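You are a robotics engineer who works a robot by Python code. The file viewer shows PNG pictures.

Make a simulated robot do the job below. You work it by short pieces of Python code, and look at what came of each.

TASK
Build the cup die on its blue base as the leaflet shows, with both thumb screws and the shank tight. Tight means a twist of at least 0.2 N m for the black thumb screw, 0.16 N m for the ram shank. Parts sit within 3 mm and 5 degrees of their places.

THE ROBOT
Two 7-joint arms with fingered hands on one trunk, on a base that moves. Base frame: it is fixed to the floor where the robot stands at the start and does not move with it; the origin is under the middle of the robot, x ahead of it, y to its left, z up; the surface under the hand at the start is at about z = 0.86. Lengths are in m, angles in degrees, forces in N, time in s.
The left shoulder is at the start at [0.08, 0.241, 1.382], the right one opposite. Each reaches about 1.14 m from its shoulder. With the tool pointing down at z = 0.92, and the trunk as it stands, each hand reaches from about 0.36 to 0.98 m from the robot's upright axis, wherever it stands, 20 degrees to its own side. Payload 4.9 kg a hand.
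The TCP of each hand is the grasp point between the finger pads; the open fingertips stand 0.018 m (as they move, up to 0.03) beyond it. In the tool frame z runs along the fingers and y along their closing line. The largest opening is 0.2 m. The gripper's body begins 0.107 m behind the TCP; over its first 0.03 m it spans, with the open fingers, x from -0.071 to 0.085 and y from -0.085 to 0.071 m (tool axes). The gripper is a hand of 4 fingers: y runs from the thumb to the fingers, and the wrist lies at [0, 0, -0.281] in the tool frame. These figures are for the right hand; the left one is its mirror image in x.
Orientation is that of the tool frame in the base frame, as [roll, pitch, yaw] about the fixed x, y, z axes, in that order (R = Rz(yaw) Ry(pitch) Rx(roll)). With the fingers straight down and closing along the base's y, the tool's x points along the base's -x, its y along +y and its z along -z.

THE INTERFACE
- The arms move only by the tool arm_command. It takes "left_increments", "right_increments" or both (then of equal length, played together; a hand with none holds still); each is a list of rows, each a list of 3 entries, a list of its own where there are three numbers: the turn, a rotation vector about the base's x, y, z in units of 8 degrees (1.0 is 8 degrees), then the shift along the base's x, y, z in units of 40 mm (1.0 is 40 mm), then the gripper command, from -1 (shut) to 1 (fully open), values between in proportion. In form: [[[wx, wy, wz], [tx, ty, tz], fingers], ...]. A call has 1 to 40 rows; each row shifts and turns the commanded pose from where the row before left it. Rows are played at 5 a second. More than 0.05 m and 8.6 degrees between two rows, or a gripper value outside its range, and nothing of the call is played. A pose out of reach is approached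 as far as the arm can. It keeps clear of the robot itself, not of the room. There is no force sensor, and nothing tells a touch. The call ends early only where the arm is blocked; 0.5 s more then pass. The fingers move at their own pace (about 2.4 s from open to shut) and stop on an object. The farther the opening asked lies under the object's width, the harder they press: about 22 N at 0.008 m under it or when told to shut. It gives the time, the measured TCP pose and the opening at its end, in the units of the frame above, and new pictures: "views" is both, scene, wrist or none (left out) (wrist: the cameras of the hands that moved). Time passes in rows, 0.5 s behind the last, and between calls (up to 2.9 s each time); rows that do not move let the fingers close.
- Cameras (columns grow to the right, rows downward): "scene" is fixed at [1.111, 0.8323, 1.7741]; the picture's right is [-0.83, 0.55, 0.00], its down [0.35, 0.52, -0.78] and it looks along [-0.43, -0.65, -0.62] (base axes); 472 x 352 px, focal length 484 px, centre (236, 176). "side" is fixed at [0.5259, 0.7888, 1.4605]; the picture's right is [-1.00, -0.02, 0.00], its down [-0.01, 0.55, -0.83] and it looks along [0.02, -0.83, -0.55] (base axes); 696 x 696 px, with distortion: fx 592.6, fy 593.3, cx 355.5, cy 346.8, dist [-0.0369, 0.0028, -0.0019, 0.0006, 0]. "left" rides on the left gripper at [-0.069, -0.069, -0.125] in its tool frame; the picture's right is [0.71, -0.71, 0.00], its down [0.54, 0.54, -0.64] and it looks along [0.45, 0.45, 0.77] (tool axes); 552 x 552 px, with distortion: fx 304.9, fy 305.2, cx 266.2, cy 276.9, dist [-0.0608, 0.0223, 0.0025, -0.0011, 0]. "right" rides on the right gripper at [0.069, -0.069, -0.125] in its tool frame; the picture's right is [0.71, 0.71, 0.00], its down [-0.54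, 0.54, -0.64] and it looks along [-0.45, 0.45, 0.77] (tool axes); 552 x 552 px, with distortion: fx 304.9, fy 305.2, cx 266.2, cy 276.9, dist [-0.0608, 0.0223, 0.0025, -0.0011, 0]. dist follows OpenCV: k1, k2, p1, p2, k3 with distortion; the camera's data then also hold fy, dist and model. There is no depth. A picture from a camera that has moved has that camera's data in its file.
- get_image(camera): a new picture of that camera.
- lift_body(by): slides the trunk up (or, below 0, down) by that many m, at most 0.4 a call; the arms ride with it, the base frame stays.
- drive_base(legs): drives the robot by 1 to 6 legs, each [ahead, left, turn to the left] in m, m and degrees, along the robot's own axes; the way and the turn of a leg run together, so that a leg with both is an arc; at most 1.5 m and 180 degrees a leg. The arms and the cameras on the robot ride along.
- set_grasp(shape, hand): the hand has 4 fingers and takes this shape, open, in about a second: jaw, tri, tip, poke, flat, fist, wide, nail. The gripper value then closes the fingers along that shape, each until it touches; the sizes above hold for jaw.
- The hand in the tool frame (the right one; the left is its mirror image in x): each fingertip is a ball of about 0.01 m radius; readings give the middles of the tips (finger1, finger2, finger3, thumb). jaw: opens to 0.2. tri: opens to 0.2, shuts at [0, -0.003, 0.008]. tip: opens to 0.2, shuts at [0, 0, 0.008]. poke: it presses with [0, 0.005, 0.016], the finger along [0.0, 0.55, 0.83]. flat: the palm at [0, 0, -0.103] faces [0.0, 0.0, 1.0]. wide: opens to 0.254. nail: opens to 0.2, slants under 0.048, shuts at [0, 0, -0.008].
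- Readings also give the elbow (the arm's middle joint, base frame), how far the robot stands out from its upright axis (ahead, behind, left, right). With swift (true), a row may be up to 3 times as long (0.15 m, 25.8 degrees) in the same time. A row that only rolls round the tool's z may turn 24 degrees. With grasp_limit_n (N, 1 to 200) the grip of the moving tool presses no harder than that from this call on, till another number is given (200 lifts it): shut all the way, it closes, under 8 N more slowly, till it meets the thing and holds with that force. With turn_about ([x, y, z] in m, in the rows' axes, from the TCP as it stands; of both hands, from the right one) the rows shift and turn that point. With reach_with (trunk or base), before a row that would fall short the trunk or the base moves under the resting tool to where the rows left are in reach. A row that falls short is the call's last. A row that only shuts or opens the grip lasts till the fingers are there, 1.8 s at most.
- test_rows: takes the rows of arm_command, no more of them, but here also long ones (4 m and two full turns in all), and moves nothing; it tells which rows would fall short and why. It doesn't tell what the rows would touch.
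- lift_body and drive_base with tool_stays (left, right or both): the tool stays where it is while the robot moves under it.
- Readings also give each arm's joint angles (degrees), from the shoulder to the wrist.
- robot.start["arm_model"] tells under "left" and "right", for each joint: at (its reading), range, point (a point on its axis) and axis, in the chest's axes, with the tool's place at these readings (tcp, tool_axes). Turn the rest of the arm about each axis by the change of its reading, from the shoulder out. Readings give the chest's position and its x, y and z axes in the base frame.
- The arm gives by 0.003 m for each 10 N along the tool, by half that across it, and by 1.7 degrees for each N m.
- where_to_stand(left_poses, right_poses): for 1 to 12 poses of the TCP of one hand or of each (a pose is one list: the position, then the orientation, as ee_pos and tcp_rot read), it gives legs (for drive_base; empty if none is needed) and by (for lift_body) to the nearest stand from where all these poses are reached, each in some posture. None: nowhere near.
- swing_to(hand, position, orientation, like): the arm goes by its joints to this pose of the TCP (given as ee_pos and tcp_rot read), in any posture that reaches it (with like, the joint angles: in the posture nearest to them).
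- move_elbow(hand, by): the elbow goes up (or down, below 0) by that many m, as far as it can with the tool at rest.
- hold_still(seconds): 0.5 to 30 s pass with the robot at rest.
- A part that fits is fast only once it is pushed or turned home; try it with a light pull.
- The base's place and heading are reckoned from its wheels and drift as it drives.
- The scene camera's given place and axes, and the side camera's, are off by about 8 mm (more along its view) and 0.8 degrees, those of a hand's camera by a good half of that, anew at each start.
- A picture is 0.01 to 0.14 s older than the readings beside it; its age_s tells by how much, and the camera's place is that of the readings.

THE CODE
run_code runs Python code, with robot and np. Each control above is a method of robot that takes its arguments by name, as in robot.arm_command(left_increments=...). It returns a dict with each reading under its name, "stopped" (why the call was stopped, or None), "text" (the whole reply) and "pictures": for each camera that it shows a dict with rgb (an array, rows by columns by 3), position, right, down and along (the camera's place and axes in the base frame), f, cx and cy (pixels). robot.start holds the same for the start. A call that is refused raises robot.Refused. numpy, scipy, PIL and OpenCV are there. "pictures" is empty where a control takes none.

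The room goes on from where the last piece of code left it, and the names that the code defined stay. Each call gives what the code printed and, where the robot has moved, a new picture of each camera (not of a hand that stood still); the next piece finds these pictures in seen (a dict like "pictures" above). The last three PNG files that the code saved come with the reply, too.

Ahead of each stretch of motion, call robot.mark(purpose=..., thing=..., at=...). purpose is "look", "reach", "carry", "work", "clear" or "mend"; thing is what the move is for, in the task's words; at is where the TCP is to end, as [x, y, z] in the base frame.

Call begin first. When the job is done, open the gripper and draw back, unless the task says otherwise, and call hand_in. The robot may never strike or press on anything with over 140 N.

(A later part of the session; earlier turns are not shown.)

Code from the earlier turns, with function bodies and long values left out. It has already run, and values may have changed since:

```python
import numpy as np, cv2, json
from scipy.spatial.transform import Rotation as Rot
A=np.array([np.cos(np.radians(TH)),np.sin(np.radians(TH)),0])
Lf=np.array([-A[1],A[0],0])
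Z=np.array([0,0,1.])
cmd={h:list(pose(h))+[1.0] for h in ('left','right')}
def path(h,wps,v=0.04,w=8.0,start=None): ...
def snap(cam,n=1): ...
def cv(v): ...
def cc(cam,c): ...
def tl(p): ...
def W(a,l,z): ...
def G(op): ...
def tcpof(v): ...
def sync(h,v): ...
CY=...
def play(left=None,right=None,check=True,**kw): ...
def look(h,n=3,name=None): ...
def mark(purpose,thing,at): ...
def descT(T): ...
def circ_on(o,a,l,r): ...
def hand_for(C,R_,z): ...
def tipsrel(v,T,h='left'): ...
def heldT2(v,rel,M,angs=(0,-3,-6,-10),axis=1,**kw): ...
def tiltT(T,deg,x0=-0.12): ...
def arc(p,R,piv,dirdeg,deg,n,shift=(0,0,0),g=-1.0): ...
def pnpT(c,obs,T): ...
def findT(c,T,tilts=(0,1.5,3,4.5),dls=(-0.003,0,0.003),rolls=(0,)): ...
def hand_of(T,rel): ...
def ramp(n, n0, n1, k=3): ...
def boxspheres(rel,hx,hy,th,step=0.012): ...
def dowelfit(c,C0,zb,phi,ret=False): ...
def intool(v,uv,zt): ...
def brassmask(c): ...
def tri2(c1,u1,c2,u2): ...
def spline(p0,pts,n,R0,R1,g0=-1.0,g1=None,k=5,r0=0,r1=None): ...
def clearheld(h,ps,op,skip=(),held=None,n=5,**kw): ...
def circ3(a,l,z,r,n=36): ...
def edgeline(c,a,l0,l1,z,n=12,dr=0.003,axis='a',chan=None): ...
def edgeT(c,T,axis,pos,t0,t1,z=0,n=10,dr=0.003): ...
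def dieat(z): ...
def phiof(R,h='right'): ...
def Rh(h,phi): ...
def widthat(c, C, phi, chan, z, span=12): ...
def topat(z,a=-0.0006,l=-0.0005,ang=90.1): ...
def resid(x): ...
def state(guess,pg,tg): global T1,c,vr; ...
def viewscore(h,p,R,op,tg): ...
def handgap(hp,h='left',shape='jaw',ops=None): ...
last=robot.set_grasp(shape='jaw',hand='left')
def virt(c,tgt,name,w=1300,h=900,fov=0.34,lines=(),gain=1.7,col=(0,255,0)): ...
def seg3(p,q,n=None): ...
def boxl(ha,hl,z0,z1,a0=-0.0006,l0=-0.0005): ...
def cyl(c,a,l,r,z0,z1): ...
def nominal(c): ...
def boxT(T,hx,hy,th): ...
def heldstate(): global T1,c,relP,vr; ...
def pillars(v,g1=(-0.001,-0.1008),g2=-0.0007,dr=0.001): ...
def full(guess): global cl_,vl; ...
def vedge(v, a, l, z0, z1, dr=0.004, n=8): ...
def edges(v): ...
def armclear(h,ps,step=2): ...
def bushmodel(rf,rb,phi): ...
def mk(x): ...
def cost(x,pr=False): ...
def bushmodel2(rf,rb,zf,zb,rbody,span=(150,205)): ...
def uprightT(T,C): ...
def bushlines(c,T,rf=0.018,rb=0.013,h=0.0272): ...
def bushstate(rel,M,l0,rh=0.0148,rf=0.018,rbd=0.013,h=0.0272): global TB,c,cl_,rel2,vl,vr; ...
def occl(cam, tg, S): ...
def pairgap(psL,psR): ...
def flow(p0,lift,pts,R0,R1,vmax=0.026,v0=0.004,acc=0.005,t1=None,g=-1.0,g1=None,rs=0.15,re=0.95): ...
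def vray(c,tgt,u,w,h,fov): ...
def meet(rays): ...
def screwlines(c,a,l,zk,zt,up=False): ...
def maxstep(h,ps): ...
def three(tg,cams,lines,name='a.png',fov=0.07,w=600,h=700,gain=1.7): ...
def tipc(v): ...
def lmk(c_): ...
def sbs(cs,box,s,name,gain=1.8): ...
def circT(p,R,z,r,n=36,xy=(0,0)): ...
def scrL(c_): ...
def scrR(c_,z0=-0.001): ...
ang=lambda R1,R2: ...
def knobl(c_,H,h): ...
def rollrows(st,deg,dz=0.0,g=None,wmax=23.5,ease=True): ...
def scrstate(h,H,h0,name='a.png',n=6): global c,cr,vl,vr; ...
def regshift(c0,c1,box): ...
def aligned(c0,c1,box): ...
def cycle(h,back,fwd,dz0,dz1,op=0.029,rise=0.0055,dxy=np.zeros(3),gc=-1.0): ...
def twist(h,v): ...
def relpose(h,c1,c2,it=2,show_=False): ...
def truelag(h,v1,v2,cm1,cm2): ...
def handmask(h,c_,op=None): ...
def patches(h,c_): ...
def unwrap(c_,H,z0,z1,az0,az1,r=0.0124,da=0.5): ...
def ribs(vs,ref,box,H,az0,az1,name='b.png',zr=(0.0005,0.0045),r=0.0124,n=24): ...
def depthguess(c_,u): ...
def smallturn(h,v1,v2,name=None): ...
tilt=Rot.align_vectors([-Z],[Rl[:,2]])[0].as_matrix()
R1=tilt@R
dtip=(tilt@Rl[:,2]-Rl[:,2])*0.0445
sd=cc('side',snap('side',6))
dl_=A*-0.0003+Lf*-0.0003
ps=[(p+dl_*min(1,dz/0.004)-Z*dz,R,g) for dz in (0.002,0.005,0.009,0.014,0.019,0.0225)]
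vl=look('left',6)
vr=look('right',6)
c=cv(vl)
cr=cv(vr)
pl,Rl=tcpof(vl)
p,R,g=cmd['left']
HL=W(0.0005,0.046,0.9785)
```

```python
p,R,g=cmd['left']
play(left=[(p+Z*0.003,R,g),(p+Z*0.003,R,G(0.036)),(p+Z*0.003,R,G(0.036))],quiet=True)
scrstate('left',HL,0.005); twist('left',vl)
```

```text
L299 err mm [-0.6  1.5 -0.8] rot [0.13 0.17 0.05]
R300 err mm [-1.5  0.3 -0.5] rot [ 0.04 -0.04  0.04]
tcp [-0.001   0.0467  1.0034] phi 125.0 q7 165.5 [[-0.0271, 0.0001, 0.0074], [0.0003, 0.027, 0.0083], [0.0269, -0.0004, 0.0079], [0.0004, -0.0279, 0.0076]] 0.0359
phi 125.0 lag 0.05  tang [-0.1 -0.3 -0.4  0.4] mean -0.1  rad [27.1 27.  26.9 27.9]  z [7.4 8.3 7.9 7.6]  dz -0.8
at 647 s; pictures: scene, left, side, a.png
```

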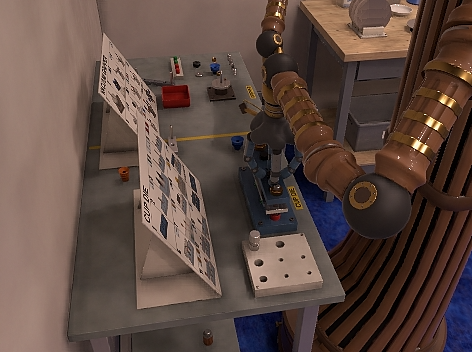

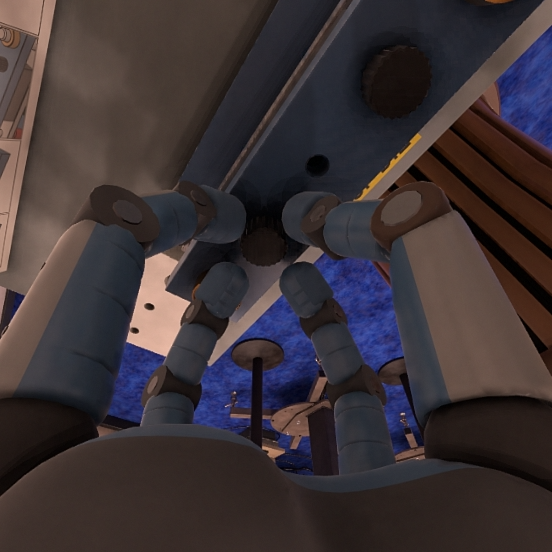

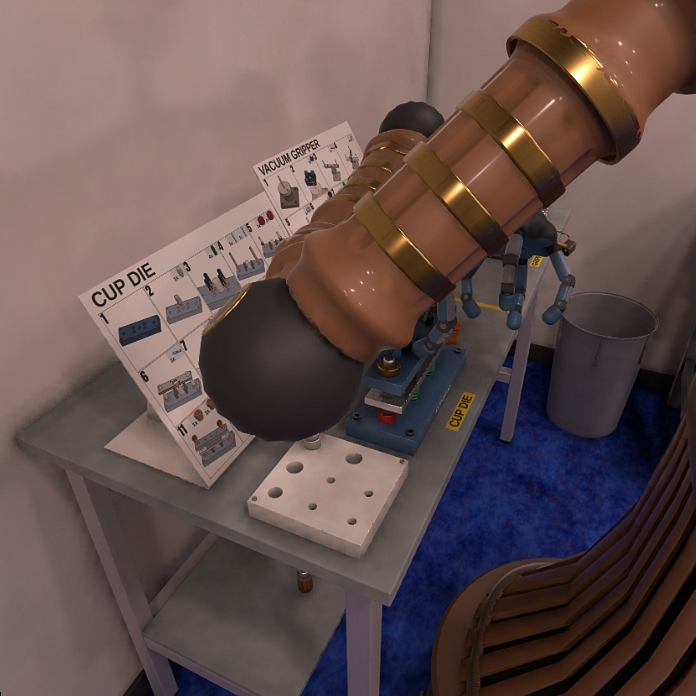

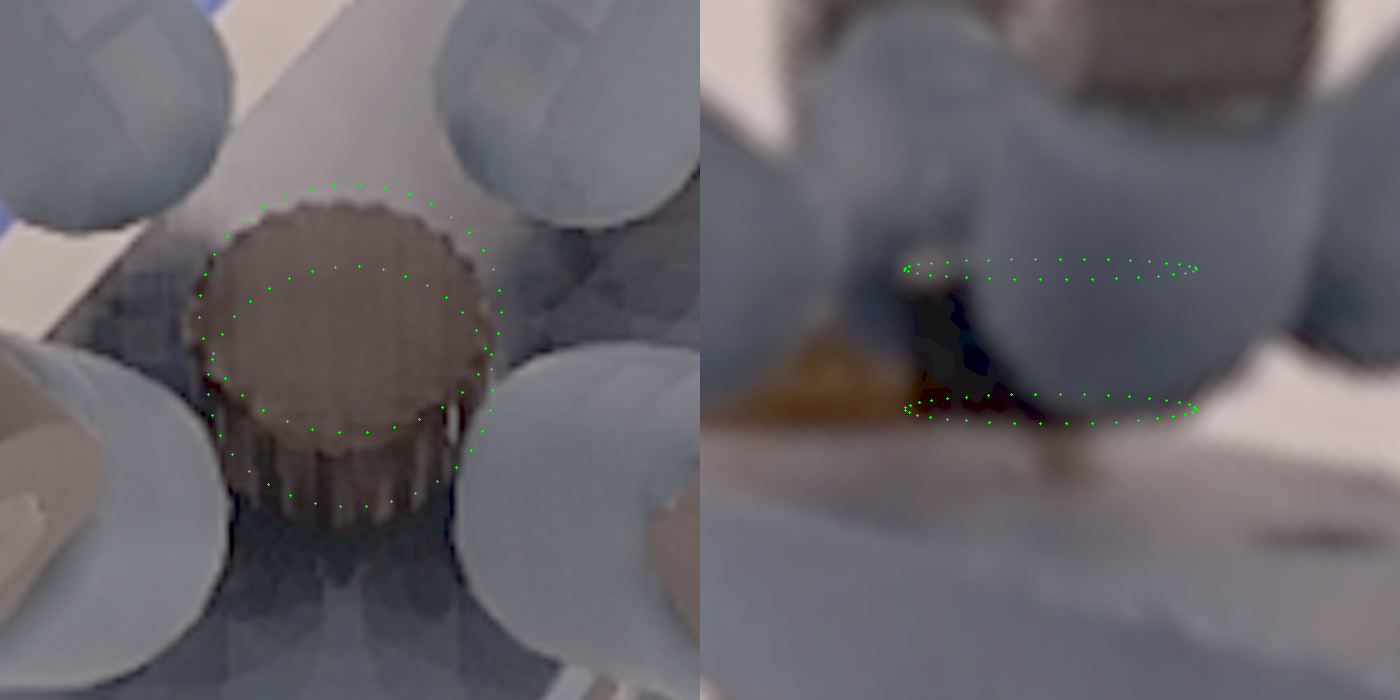

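```python
import inspect
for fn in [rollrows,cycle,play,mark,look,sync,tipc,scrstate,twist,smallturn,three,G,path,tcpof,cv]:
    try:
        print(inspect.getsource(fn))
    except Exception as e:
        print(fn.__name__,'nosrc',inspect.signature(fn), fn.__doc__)
print(cmd['left'][0],phiof('left',cmd['left'][1]) if True else None,cmd['left'][2])
```

```text
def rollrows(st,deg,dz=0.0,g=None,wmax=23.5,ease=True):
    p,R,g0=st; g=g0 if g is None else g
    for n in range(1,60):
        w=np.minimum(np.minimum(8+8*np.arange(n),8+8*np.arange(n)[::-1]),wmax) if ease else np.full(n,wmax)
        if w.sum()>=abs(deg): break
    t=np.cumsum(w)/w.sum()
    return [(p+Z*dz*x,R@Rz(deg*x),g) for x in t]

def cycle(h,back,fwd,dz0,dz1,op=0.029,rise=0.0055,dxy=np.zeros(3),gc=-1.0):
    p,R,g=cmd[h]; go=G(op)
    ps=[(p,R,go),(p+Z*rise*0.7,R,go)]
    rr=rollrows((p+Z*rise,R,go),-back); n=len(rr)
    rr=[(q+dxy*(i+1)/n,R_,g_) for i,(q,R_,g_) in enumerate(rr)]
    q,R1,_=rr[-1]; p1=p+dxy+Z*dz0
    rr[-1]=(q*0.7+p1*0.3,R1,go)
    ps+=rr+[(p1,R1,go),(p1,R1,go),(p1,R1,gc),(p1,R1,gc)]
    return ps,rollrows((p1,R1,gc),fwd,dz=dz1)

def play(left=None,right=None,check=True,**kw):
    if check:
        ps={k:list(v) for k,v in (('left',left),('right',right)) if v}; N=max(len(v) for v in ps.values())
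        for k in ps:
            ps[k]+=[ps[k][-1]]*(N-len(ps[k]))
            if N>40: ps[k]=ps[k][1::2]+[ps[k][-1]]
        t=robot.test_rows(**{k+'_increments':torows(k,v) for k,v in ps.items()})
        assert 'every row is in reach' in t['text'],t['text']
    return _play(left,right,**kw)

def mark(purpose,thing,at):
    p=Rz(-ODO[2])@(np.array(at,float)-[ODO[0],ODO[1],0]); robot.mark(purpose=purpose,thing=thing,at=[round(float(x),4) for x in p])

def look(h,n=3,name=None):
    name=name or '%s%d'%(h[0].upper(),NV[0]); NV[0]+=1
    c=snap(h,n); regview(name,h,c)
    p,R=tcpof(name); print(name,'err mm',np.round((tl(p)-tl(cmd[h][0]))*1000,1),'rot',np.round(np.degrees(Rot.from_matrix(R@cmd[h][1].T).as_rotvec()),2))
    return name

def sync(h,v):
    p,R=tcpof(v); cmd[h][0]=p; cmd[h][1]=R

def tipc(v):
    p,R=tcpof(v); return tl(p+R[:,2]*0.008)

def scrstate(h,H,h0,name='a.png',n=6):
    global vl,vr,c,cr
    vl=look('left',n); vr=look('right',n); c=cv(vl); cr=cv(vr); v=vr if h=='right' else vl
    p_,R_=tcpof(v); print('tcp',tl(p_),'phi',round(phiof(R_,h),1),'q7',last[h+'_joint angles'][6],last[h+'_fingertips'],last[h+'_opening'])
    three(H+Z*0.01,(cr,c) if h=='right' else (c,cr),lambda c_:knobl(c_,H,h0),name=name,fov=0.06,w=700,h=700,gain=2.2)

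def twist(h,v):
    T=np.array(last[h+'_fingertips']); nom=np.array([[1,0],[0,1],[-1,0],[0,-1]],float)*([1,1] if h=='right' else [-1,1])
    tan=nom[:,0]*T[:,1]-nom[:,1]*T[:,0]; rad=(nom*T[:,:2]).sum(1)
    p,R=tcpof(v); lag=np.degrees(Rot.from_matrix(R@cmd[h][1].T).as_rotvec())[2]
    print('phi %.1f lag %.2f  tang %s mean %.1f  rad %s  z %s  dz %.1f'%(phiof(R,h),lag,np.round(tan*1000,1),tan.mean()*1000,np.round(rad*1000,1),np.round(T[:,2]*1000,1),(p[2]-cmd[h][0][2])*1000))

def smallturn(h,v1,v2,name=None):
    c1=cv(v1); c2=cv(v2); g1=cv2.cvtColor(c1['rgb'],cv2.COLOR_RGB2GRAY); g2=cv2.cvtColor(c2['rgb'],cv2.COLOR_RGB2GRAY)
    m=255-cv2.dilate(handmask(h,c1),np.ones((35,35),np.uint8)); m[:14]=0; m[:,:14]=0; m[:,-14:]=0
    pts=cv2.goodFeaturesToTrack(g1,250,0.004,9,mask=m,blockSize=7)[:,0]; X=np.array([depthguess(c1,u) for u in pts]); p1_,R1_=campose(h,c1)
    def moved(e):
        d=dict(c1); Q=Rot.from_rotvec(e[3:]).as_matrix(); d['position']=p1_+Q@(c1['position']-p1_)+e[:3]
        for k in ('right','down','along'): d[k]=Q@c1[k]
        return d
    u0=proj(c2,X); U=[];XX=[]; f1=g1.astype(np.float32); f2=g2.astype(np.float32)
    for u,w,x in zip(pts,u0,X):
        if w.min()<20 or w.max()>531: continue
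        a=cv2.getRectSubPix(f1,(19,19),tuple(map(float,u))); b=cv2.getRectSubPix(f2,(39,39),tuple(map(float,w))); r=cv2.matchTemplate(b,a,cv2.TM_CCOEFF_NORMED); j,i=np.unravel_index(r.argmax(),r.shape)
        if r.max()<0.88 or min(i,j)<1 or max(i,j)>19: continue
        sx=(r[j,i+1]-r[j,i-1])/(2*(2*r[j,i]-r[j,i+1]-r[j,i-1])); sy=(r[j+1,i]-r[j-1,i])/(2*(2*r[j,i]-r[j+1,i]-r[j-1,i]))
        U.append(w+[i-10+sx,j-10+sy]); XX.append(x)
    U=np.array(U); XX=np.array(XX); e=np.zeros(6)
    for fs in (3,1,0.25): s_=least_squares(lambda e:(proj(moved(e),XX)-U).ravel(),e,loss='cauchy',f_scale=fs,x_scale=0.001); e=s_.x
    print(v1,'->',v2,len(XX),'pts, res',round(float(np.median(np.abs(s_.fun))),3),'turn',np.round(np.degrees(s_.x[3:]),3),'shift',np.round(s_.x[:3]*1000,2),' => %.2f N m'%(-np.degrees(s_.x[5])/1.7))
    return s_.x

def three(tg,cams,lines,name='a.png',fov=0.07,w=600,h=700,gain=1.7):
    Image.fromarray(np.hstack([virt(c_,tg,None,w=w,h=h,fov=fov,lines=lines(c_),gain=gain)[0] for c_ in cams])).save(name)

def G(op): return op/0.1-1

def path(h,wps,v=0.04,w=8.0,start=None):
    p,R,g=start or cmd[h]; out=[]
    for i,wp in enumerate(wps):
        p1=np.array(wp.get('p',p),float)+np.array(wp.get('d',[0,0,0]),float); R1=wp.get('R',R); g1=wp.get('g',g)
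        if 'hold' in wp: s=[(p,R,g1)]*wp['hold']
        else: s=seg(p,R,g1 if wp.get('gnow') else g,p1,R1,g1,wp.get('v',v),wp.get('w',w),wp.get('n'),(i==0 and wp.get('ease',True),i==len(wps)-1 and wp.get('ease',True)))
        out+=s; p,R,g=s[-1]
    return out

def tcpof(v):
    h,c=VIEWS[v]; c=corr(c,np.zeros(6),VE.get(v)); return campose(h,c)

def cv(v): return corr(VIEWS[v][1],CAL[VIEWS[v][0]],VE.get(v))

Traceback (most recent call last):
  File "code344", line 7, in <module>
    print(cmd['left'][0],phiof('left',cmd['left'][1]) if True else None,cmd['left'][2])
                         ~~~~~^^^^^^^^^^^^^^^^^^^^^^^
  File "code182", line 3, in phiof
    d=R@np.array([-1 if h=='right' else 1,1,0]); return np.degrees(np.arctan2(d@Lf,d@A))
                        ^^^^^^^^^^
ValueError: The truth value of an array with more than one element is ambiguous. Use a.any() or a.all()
at 647 s; pictures: none, as the robot has not moved
```

```python
print(tl(cmd['left'][0]),phiof(cmd['left'][1],'left'),cmd['left'][2])
scrstate('left',HL,0.005)
print(CY)
```

```text
[-0.0004  0.0452  1.0042] 124.99956045126379 -0.6400000000000001
L301 err mm [-0.6  1.5 -0.8] rot [0.13 0.17 0.05]
R302 err mm [-1.5  0.3 -0.5] rot [ 0.04 -0.04  0.04]
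tcp [-0.001   0.0467  1.0034] phi 125.0 q7 165.5 [[-0.0271, 0.0001, 0.0074], [0.0003, 0.027, 0.0083], [0.0269, -0.0004, 0.0079], [0.0004, -0.0279, 0.0076]] 0.0359
{'shank': (0.074, 0.1932, 0.012, 0.8605, 0.9354), 'k2': (0.0198, 0.2441, 0.0125, 0.8605, 0.9058), 'punch': (np.float64(-0.0009768215989204943), np.float64(-0.0011336883924197953), 0.016, np.float64(0.8613370168417211), 0.938), 'or1': (np.float64(0.390759915774294), np.float64(-0.16570668301759733), 0.017, np.float64(0.8613370168417211), 0.9), 'or2': (-0.012, -0.18, 0.017, 0.8605, 0.903), 'bl1': (0.03, -0.262, 0.023, 0.8605, 0.903), 'pin1': (np.float64(0.23789613958243383), np.float64(-0.16400813292352276), 0.0045, 0.86, np.float64(0.9268088869960306)), 'pin2': (0.24, -0.335, 0.005, 0.8605, 0.93), 'sp_fl': (-0.0172, 0.0358, 0.0088, np.float64(0.8613370168417211), 0.924), 'sp_bl': (0.016, 0.0357, 0.0088, np.float64(0.8613370168417211), 0.924), 'sp_fr': (np.float64(-0.01728304092421434), np.float64(-0.03719997582684113), 0.0088, np.float64(0.8613370168417211), 0.923), 'gr': (0.032, -0.631, 0.036, 0.8613, 0.906), 'grpin': (0.032, -0.631, 0.005, 0.8613, 0.96), 'sp_br': (np.float64(0.015798328724231092), np.float64(-0.037153104925182735), 0.0088, np.float64(0.8613370168417211), 0.923), 'pR': (0.0, -0.1005, 0.01, 0.8613, 0.998), 'pL': (-0.0015, 0.0995, 0.008, 0.8613, 0.998), 'cR': (np.float64(-0.0005082911054823768), np.float64(-0.10133936756857163), 0.016, 0.8613, 0.9065), 'washer': (0.096, -0.802, 0.017, 0.8613, 0.867), 'rplug': (0.182, -0.805, 0.008, 0.8613, 0.905), 'pin3': (0.21, -0.72, 0.005, 0.8613, 0.935), 'spr1': (-0.049, -0.79, 0.008, 0.8613, 0.905), 'cL': (-0.0008, 0.099, 0.014, 0.8613, 0.9065), 'spr2': (-0.045, -0.832, 0.008, 0.8613, 0.905), 'B1s': (0.0, -0.1005, 0.018, 0.9785, 0.989), 'B2s': (-0.002, 0.0995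, 0.016, 0.9785, 0.989), 'bs1': (-0.0424, 0.116, 0.0065, 0.8915, 0.8958), 'kR': (0.0, -0.0485, 0.0125, 0.9785, 0.9905)}
at 647 s; pictures: a.png
```

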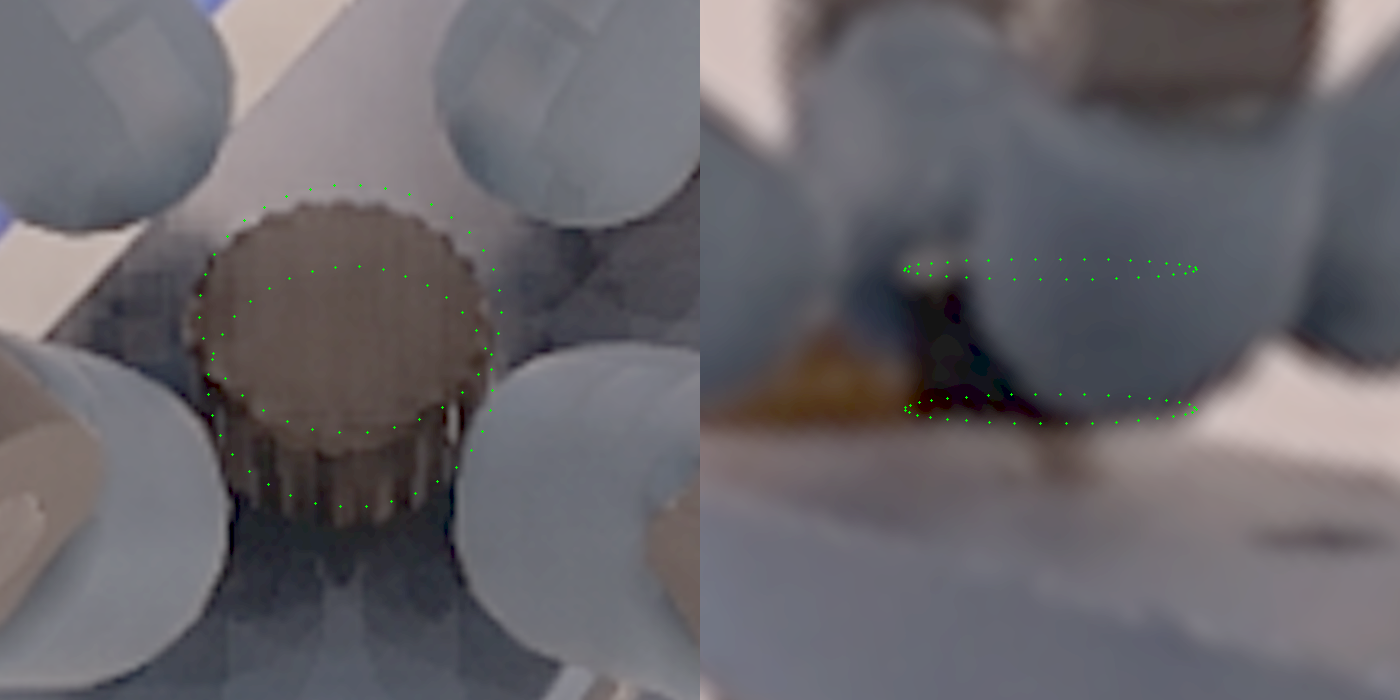

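```python
sync('left',vl); p,R,g=cmd['left']
HL=W(0.0006,0.0442,0.9785)
p1=W(0.0006,0.0442,1.0003)
mark('work','left black thumb screw',p1)
gc=G(0.014)
ps=[(p*0.4+p1*0.6,R,G(0.032)),(p1,R,G(0.029)),(p1,R,G(0.029)),(p1,R,gc),(p1,R,gc)]
r=play(left=ps,grasp_limit_n=11)
scrstate('left',HL,0.005); twist('left',vl)
```

```text
t 648.2 stopped None
left pos [0.4665 0.0684 1.0005] err mm [0.8 1.  0.2] rot err [ 0.1 -0.   0.1] open 0.0306 q [42.6, 49.8, -110.6, 127.3, 46.3, -99.9, 165.3]
L303 err mm [ 0.1  1.  -0.1] rot [0.02 0.   0.05]
R304 err mm [-1.4  0.4 -0.5] rot [ 0.04 -0.04  0.04]
tcp [0.0007 0.0452 1.0002] phi 125.1 q7 165.3 [[-0.0193, 0.0002, 0.006], [-0.0005, 0.0199, 0.0048], [0.0203, 0.0, 0.0066], [0.0002, -0.0195, 0.0058]] 0.0306
phi 125.1 lag 0.05  tang [-0.2  0.5  0.   0.2] mean 0.1  rad [19.3 19.9 20.3 19.5]  z [6.  4.8 6.6 5.8]  dz -0.1
at 648 s; pictures: scene, left, side, a.png
```

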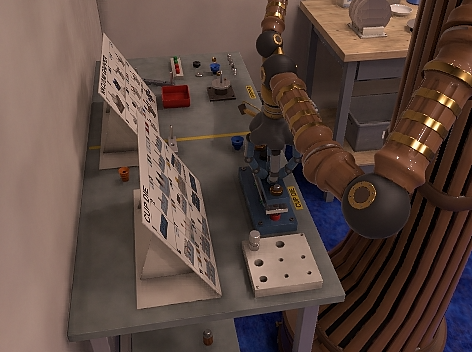

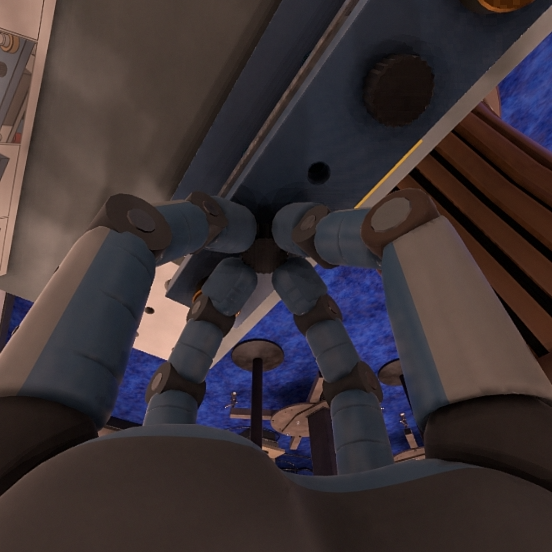

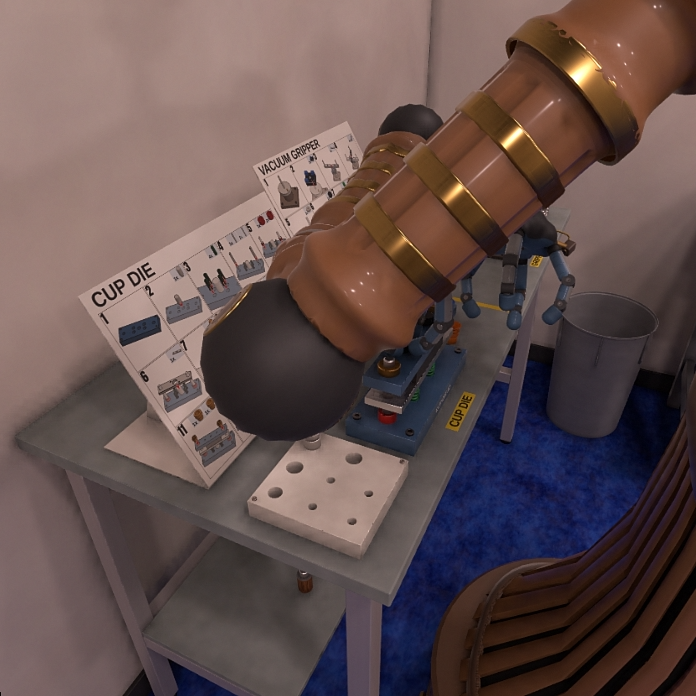

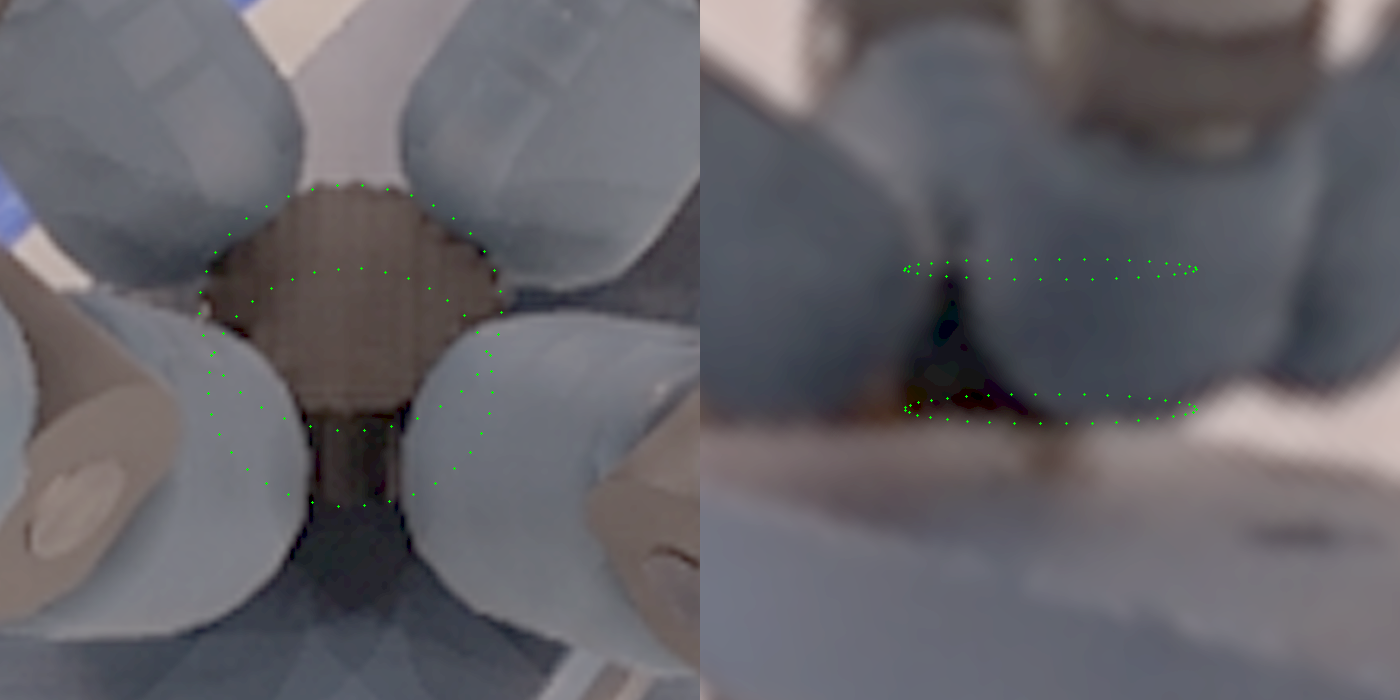

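```python
cb=cr
ps=rollrows(cmd['left'],330,dz=-0.001)
r=play(left=ps+[ps[-1]],grasp_limit_n=11)
scrstate('left',HL,0.004); twist('left',vl)
```

```text
t 651.9 stopped None
left pos [0.4654 0.0676 0.9987] err mm [-0.3  0.2 -0.6] rot err [ 0.3 -0.1 -0.2] open 0.0303 q [0.3, 105.6, -146.7, 127.1, 62.6, -36.7, -120.7]
L305 err mm [-0.7 -0.2  0.1] rot [ 0.33 -0.1  -0.2 ]
R306 err mm [-1.4  0.3 -0.7] rot [ 0.04 -0.04  0.04]
tcp [-0.0001  0.044   0.9994] phi 154.8 q7 -120.7 [[-0.0193, 0.0002, 0.006], [0.0002, 0.0196, 0.0059], [0.0202, -0.0001, 0.0052], [0.0002, -0.0195, 0.0058]] 0.0303
phi 154.8 lag -0.20  tang [-0.2 -0.2 -0.1  0.2] mean -0.1  rad [19.3 19.6 20.2 19.5]  z [6.  5.9 5.2 5.8]  dz 0.1
at 652 s; pictures: scene, left, side, a.png
```

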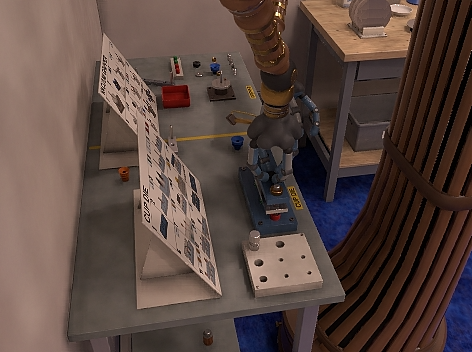

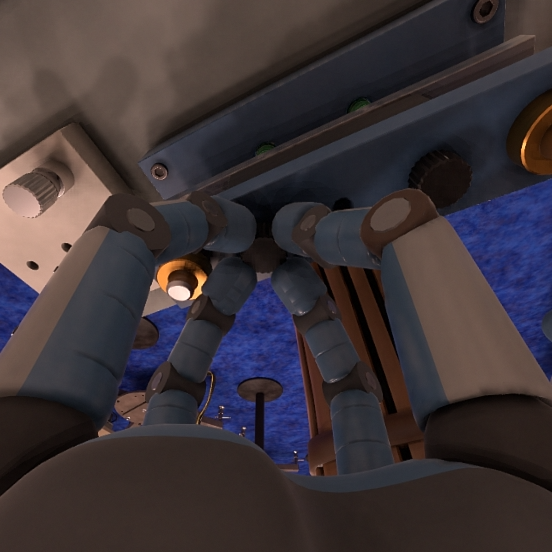

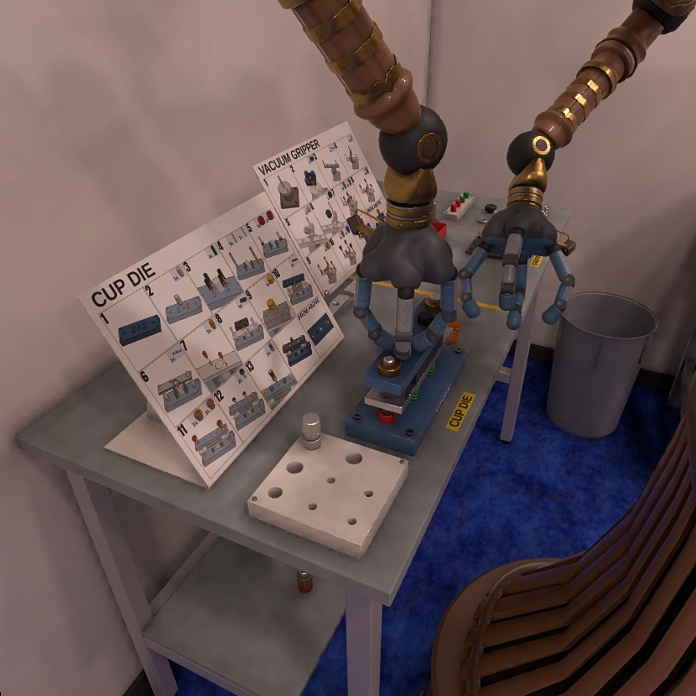

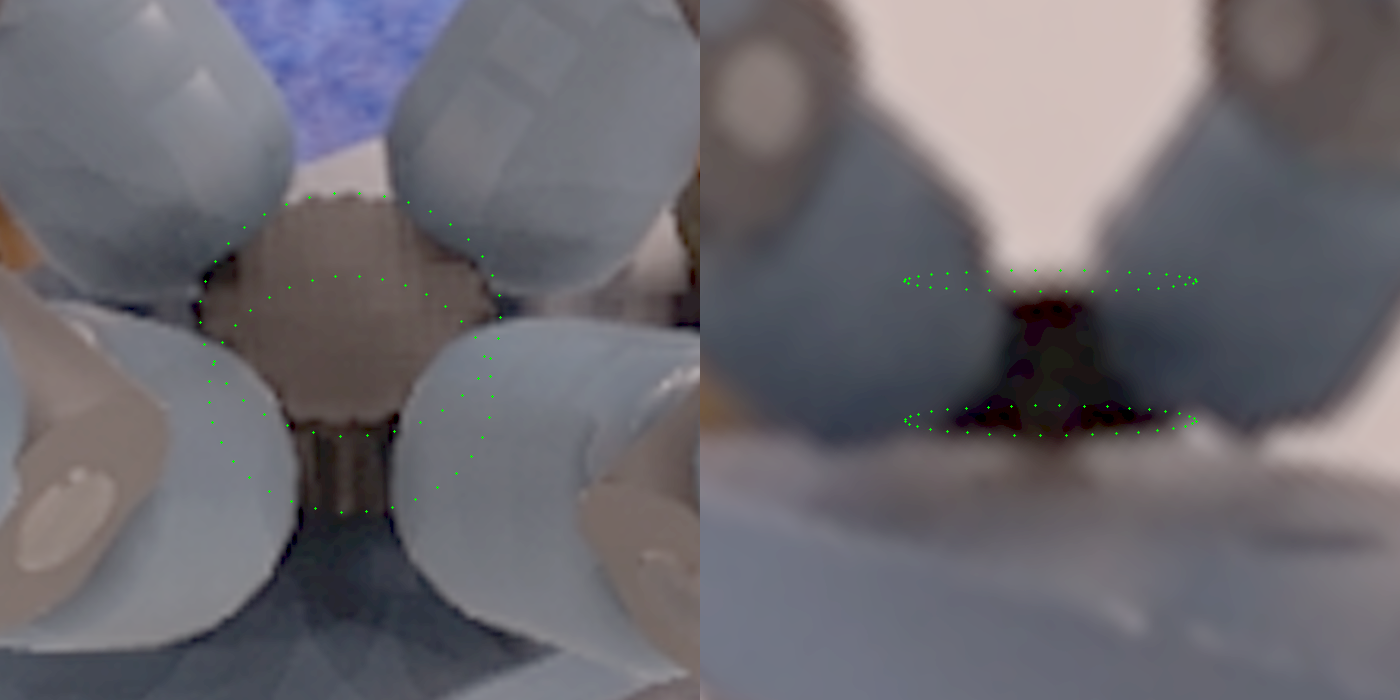

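```python
a1,a2=cycle('left',320,320,0.0,-0.0006,gc=gc)
print(maxstep('left',a1),len(a1),len(a2), handgap(a1+a2))
r=play(left=a1,grasp_limit_n=11)
print(last['left_fingertips'],last['left_opening'])
op=last['left_opening']
if 0.028<op<0.033:
    r=play(left=a2+[a2[-1]],grasp_limit_n=11)
scrstate('left',HL,0.003); twist('left',vl)
```

```text
(np.float64(3.9), np.float64(22.8)) 22 16 87.3
t 657.2 stopped None
left pos [0.4672 0.0677 0.9989] err mm [ 1.5  0.3 -0.4] rot err [ 0.2 -0.3  0. ] open 0.0228 q [46.0, 41.9, -108.4, 127.1, 40.8, -106.2, 149.0]
[[-0.0199, 0.0006, 0.007], [0.0001, 0.0199, 0.0079], [0.0206, -0.0002, 0.0087], [-0.0004, -0.0208, 0.007]] 0.0228
L307 err mm [ 0.6  0.7 -0.1] rot [ 0.2  -0.26  0.08]
R308 err mm [-1.4  0.5 -0.4] rot [ 0.04 -0.04  0.04]
tcp [0.0012 0.0449 0.9992] phi 115.1 q7 149.0 [[-0.0199, 0.0006, 0.007], [0.0001, 0.0199, 0.0079], [0.0206, -0.0002, 0.0087], [-0.0004, -0.0208, 0.007]] 0.0228
phi 115.1 lag 0.08  tang [-0.6 -0.1 -0.2 -0.4] mean -0.3  rad [19.9 19.9 20.6 20.8]  z [7.  7.9 8.7 7. ]  dz -0.1
at 657 s; pictures: scene, left, side, a.png
```

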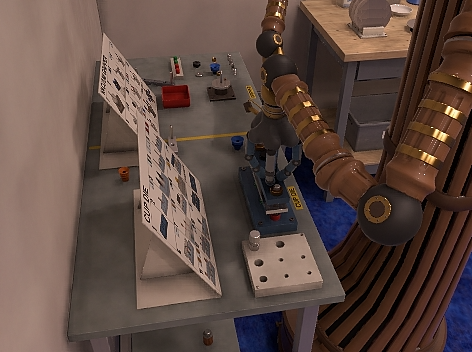

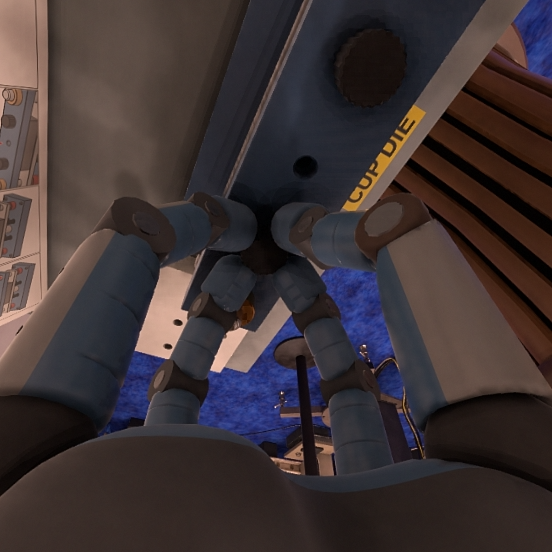

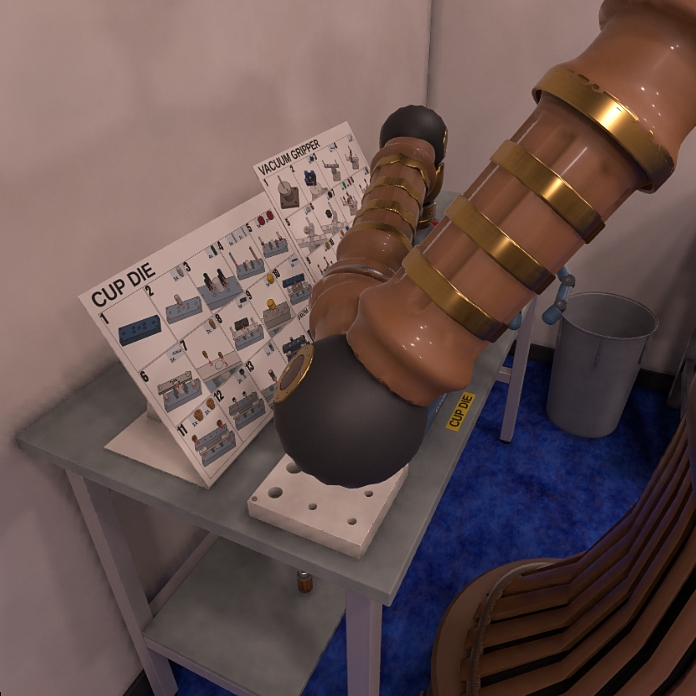

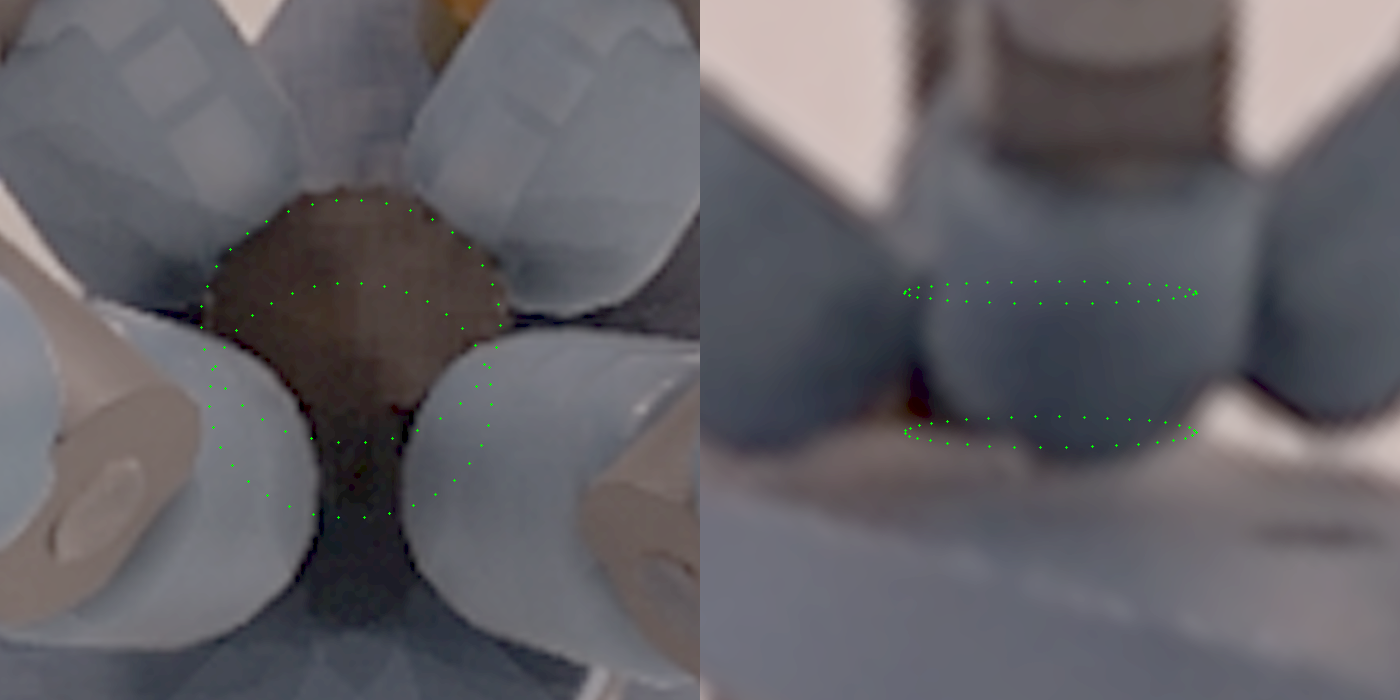

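```python
print([k for k in last.keys()]); print(tl(np.array(last['left_elbow'])) if 'left_elbow' in last else None)
r=play(left=a2+[a2[-1]],grasp_limit_n=11)
scrstate('left',HL,0.003); twist('left',vl)
```

```text
['stopped', 'text', 'time', 'left_ee_pos', 'left_tcp_rot', 'left_opening', 'left_shape', 'left_fingertips', 'left_joint angles', 'left_elbow', 'right_ee_pos', 'right_tcp_rot', 'right_opening', 'right_shape', 'right_fingertips', 'right_joint angles', 'right_elbow', "left joints allow a turn about the tool's z of", 'trunk travel left (down, up)', 'robot x, y, heading', 'stands out', 'chest position', 'chest axes', 'pictures']
[-0.1077  0.4373  1.197 ]
t 661.8 stopped None
left pos [0.4663 0.0686 0.9994] err mm [0.6 1.2 0.7] rot err [-0.1 -0.3 -0.2] open 0.0222 q [9.9, 98.9, -137.8, 127.7, 63.2, -47.8, -128.4]
L309 err mm [0.3 0.9 0.8] rot [-0.03 -0.26 -0.13]
R310 err mm [-1.2  0.3 -0.6] rot [ 0.05 -0.04  0.04]
tcp [0.0009 0.0451 0.9995] phi 154.9 q7 -128.4 [[-0.0204, -0.0015, 0.0075], [0.0001, 0.0199, 0.0079], [0.0206, -0.0002, 0.0087], [0.0002, -0.0208, 0.0078]] 0.0222
phi 154.9 lag -0.13  tang [ 1.5 -0.1 -0.2  0.2] mean 0.3  rad [20.4 19.9 20.6 20.8]  z [7.5 7.9 8.7 7.8]  dz 0.8
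at 662 s; pictures: scene, left, side, a.png
```

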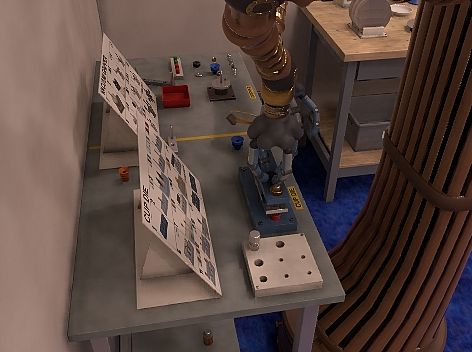

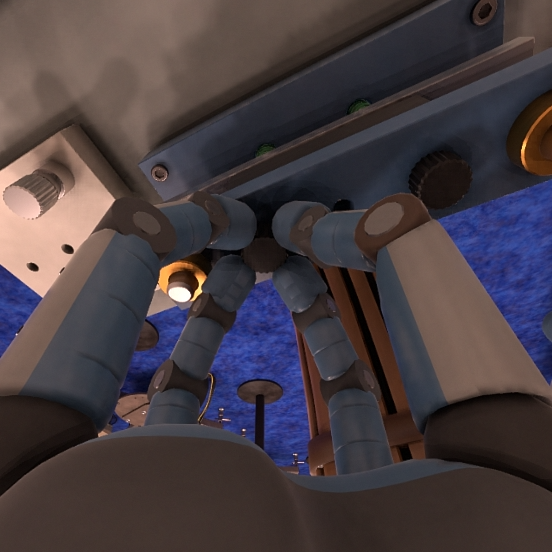

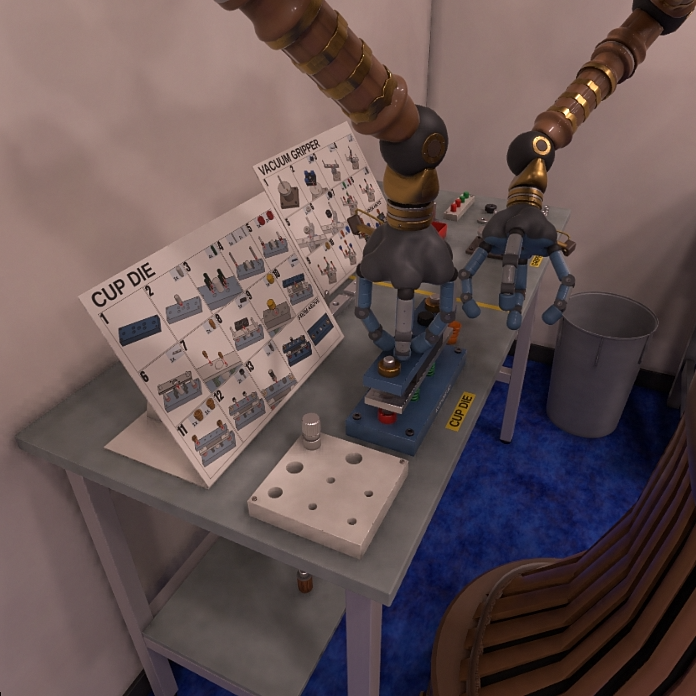

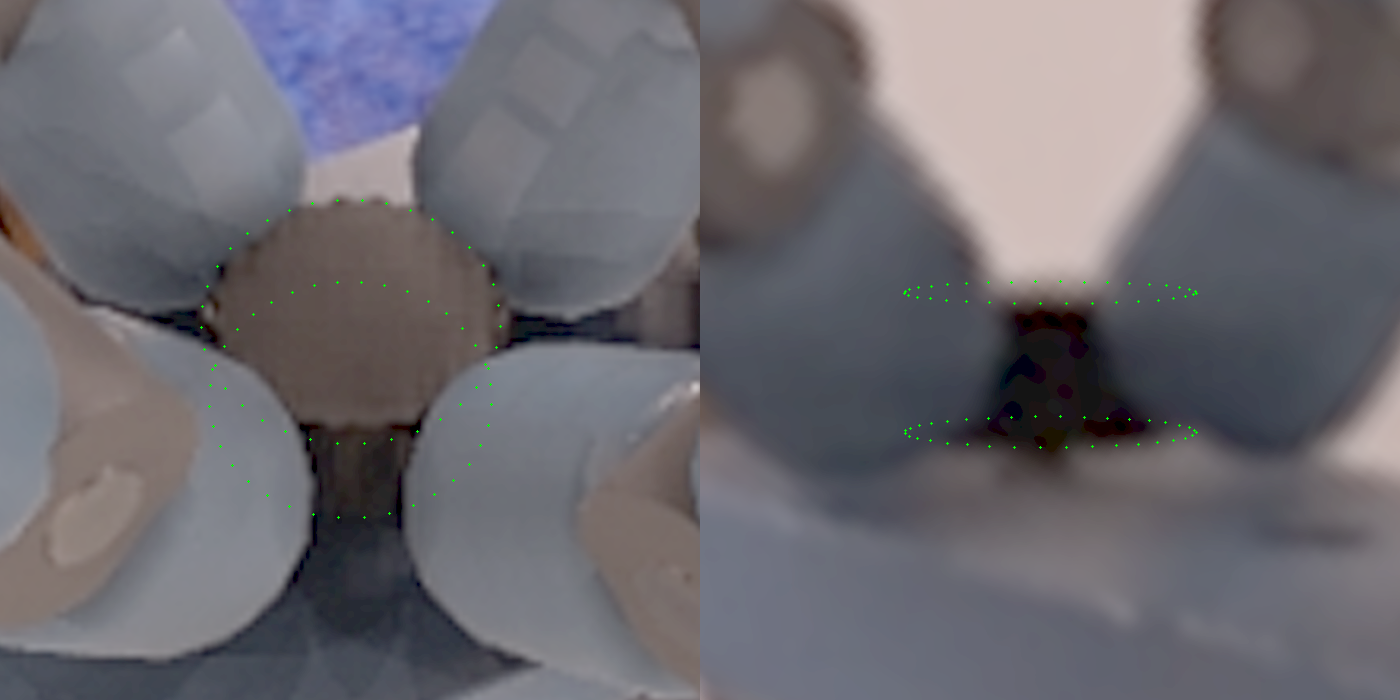

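```python
a1,a2=cycle('left',320,320,0.0,-0.0003,gc=gc)
r=play(left=a1+a2+[a2[-1]],grasp_limit_n=11)
scrstate('left',HL,0.0018); twist('left',vl)
```

```text
t 671.1 stopped None
left pos [0.4663 0.0675 0.9995] err mm [0.6 0.1 1.1] rot err [ 0.4  0.1 -0.3] open 0.0232 q [11.2, 98.0, -136.3, 127.7, 64.4, -49.3, -130.4]
L311 err mm [0.1 0.2 1.6] rot [ 0.35  0.11 -0.25]
R312 err mm [-1.2  0.2 -0.5] rot [ 0.04 -0.06 -0.06]
tcp [0.0007 0.0444 1.    ] phi 154.8 q7 -130.4 [[-0.0202, 0.0007, 0.008], [-0.0008, 0.0192, 0.0081], [0.0178, -0.0002, 0.0064], [0.0, -0.019, 0.0071]] 0.0232
phi 154.8 lag -0.25  tang [-0.7  0.8 -0.2  0. ] mean -0.0  rad [20.2 19.2 17.8 19. ]  z [8.  8.1 6.4 7.1]  dz 1.6
at 671 s; pictures: scene, side, a.png
```

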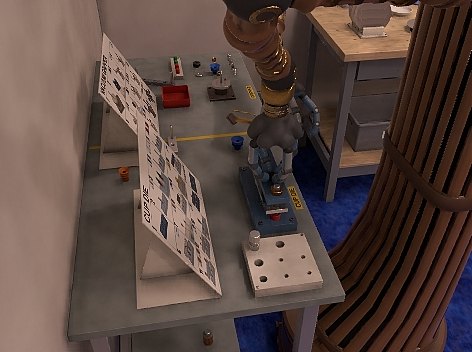

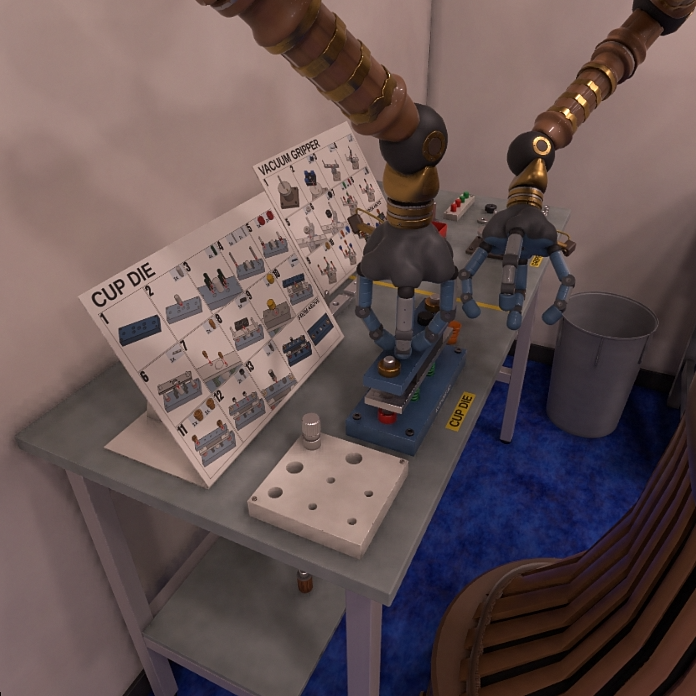

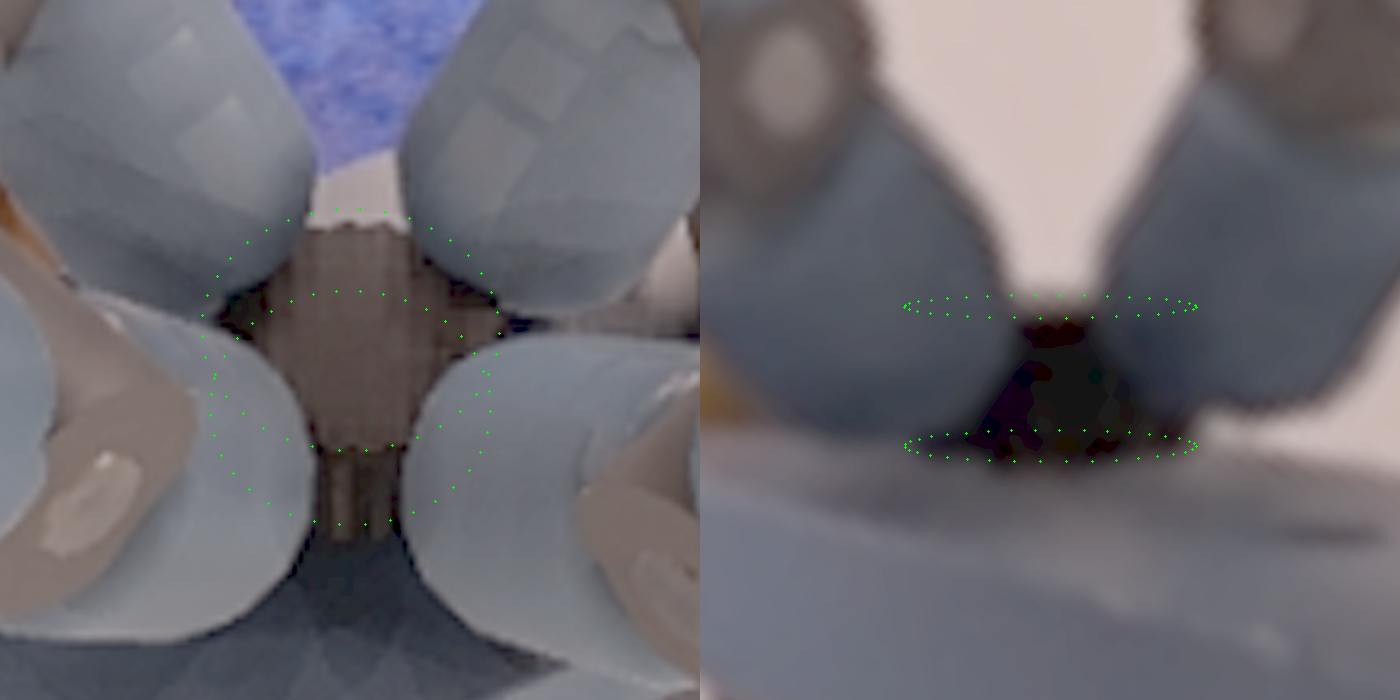

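```python
a1,a2=cycle('left',320,320,-0.0002,-0.0003,gc=gc)
r=play(left=a1+a2+[a2[-1]],grasp_limit_n=11)
scrstate('left',HL,0.0007); twist('left',vl)
```

```text
t 680.9 stopped None
left pos [0.4649 0.0679 1.0038] err mm [-0.8  0.5  5.9] rot err [ 0.3  0.1 -0.5] open 0.0209 q [11.8, 97.4, -135.8, 127.6, 64.2, -49.9, -131.0]
L313 err mm [-1.2 -0.1  5.7] rot [ 0.32  0.1  -0.46]
R314 err mm [-0.8  0.1 -1.7] rot [ 0.23 -0.04 -0.09]
tcp [-0.0006  0.0441  1.0036] phi 154.6 q7 -131.0 [[-0.0173, 0.0002, 0.0069], [0.0002, 0.0166, 0.0076], [0.0157, 0.0001, 0.0069], [0.0, -0.0167, 0.006]] 0.0209
phi 154.6 lag -0.46  tang [-0.2 -0.2  0.1  0. ] mean -0.1  rad [17.3 16.6 15.7 16.7]  z [6.9 7.6 6.9 6. ]  dz 5.7
at 681 s; pictures: scene, side, a.png
```

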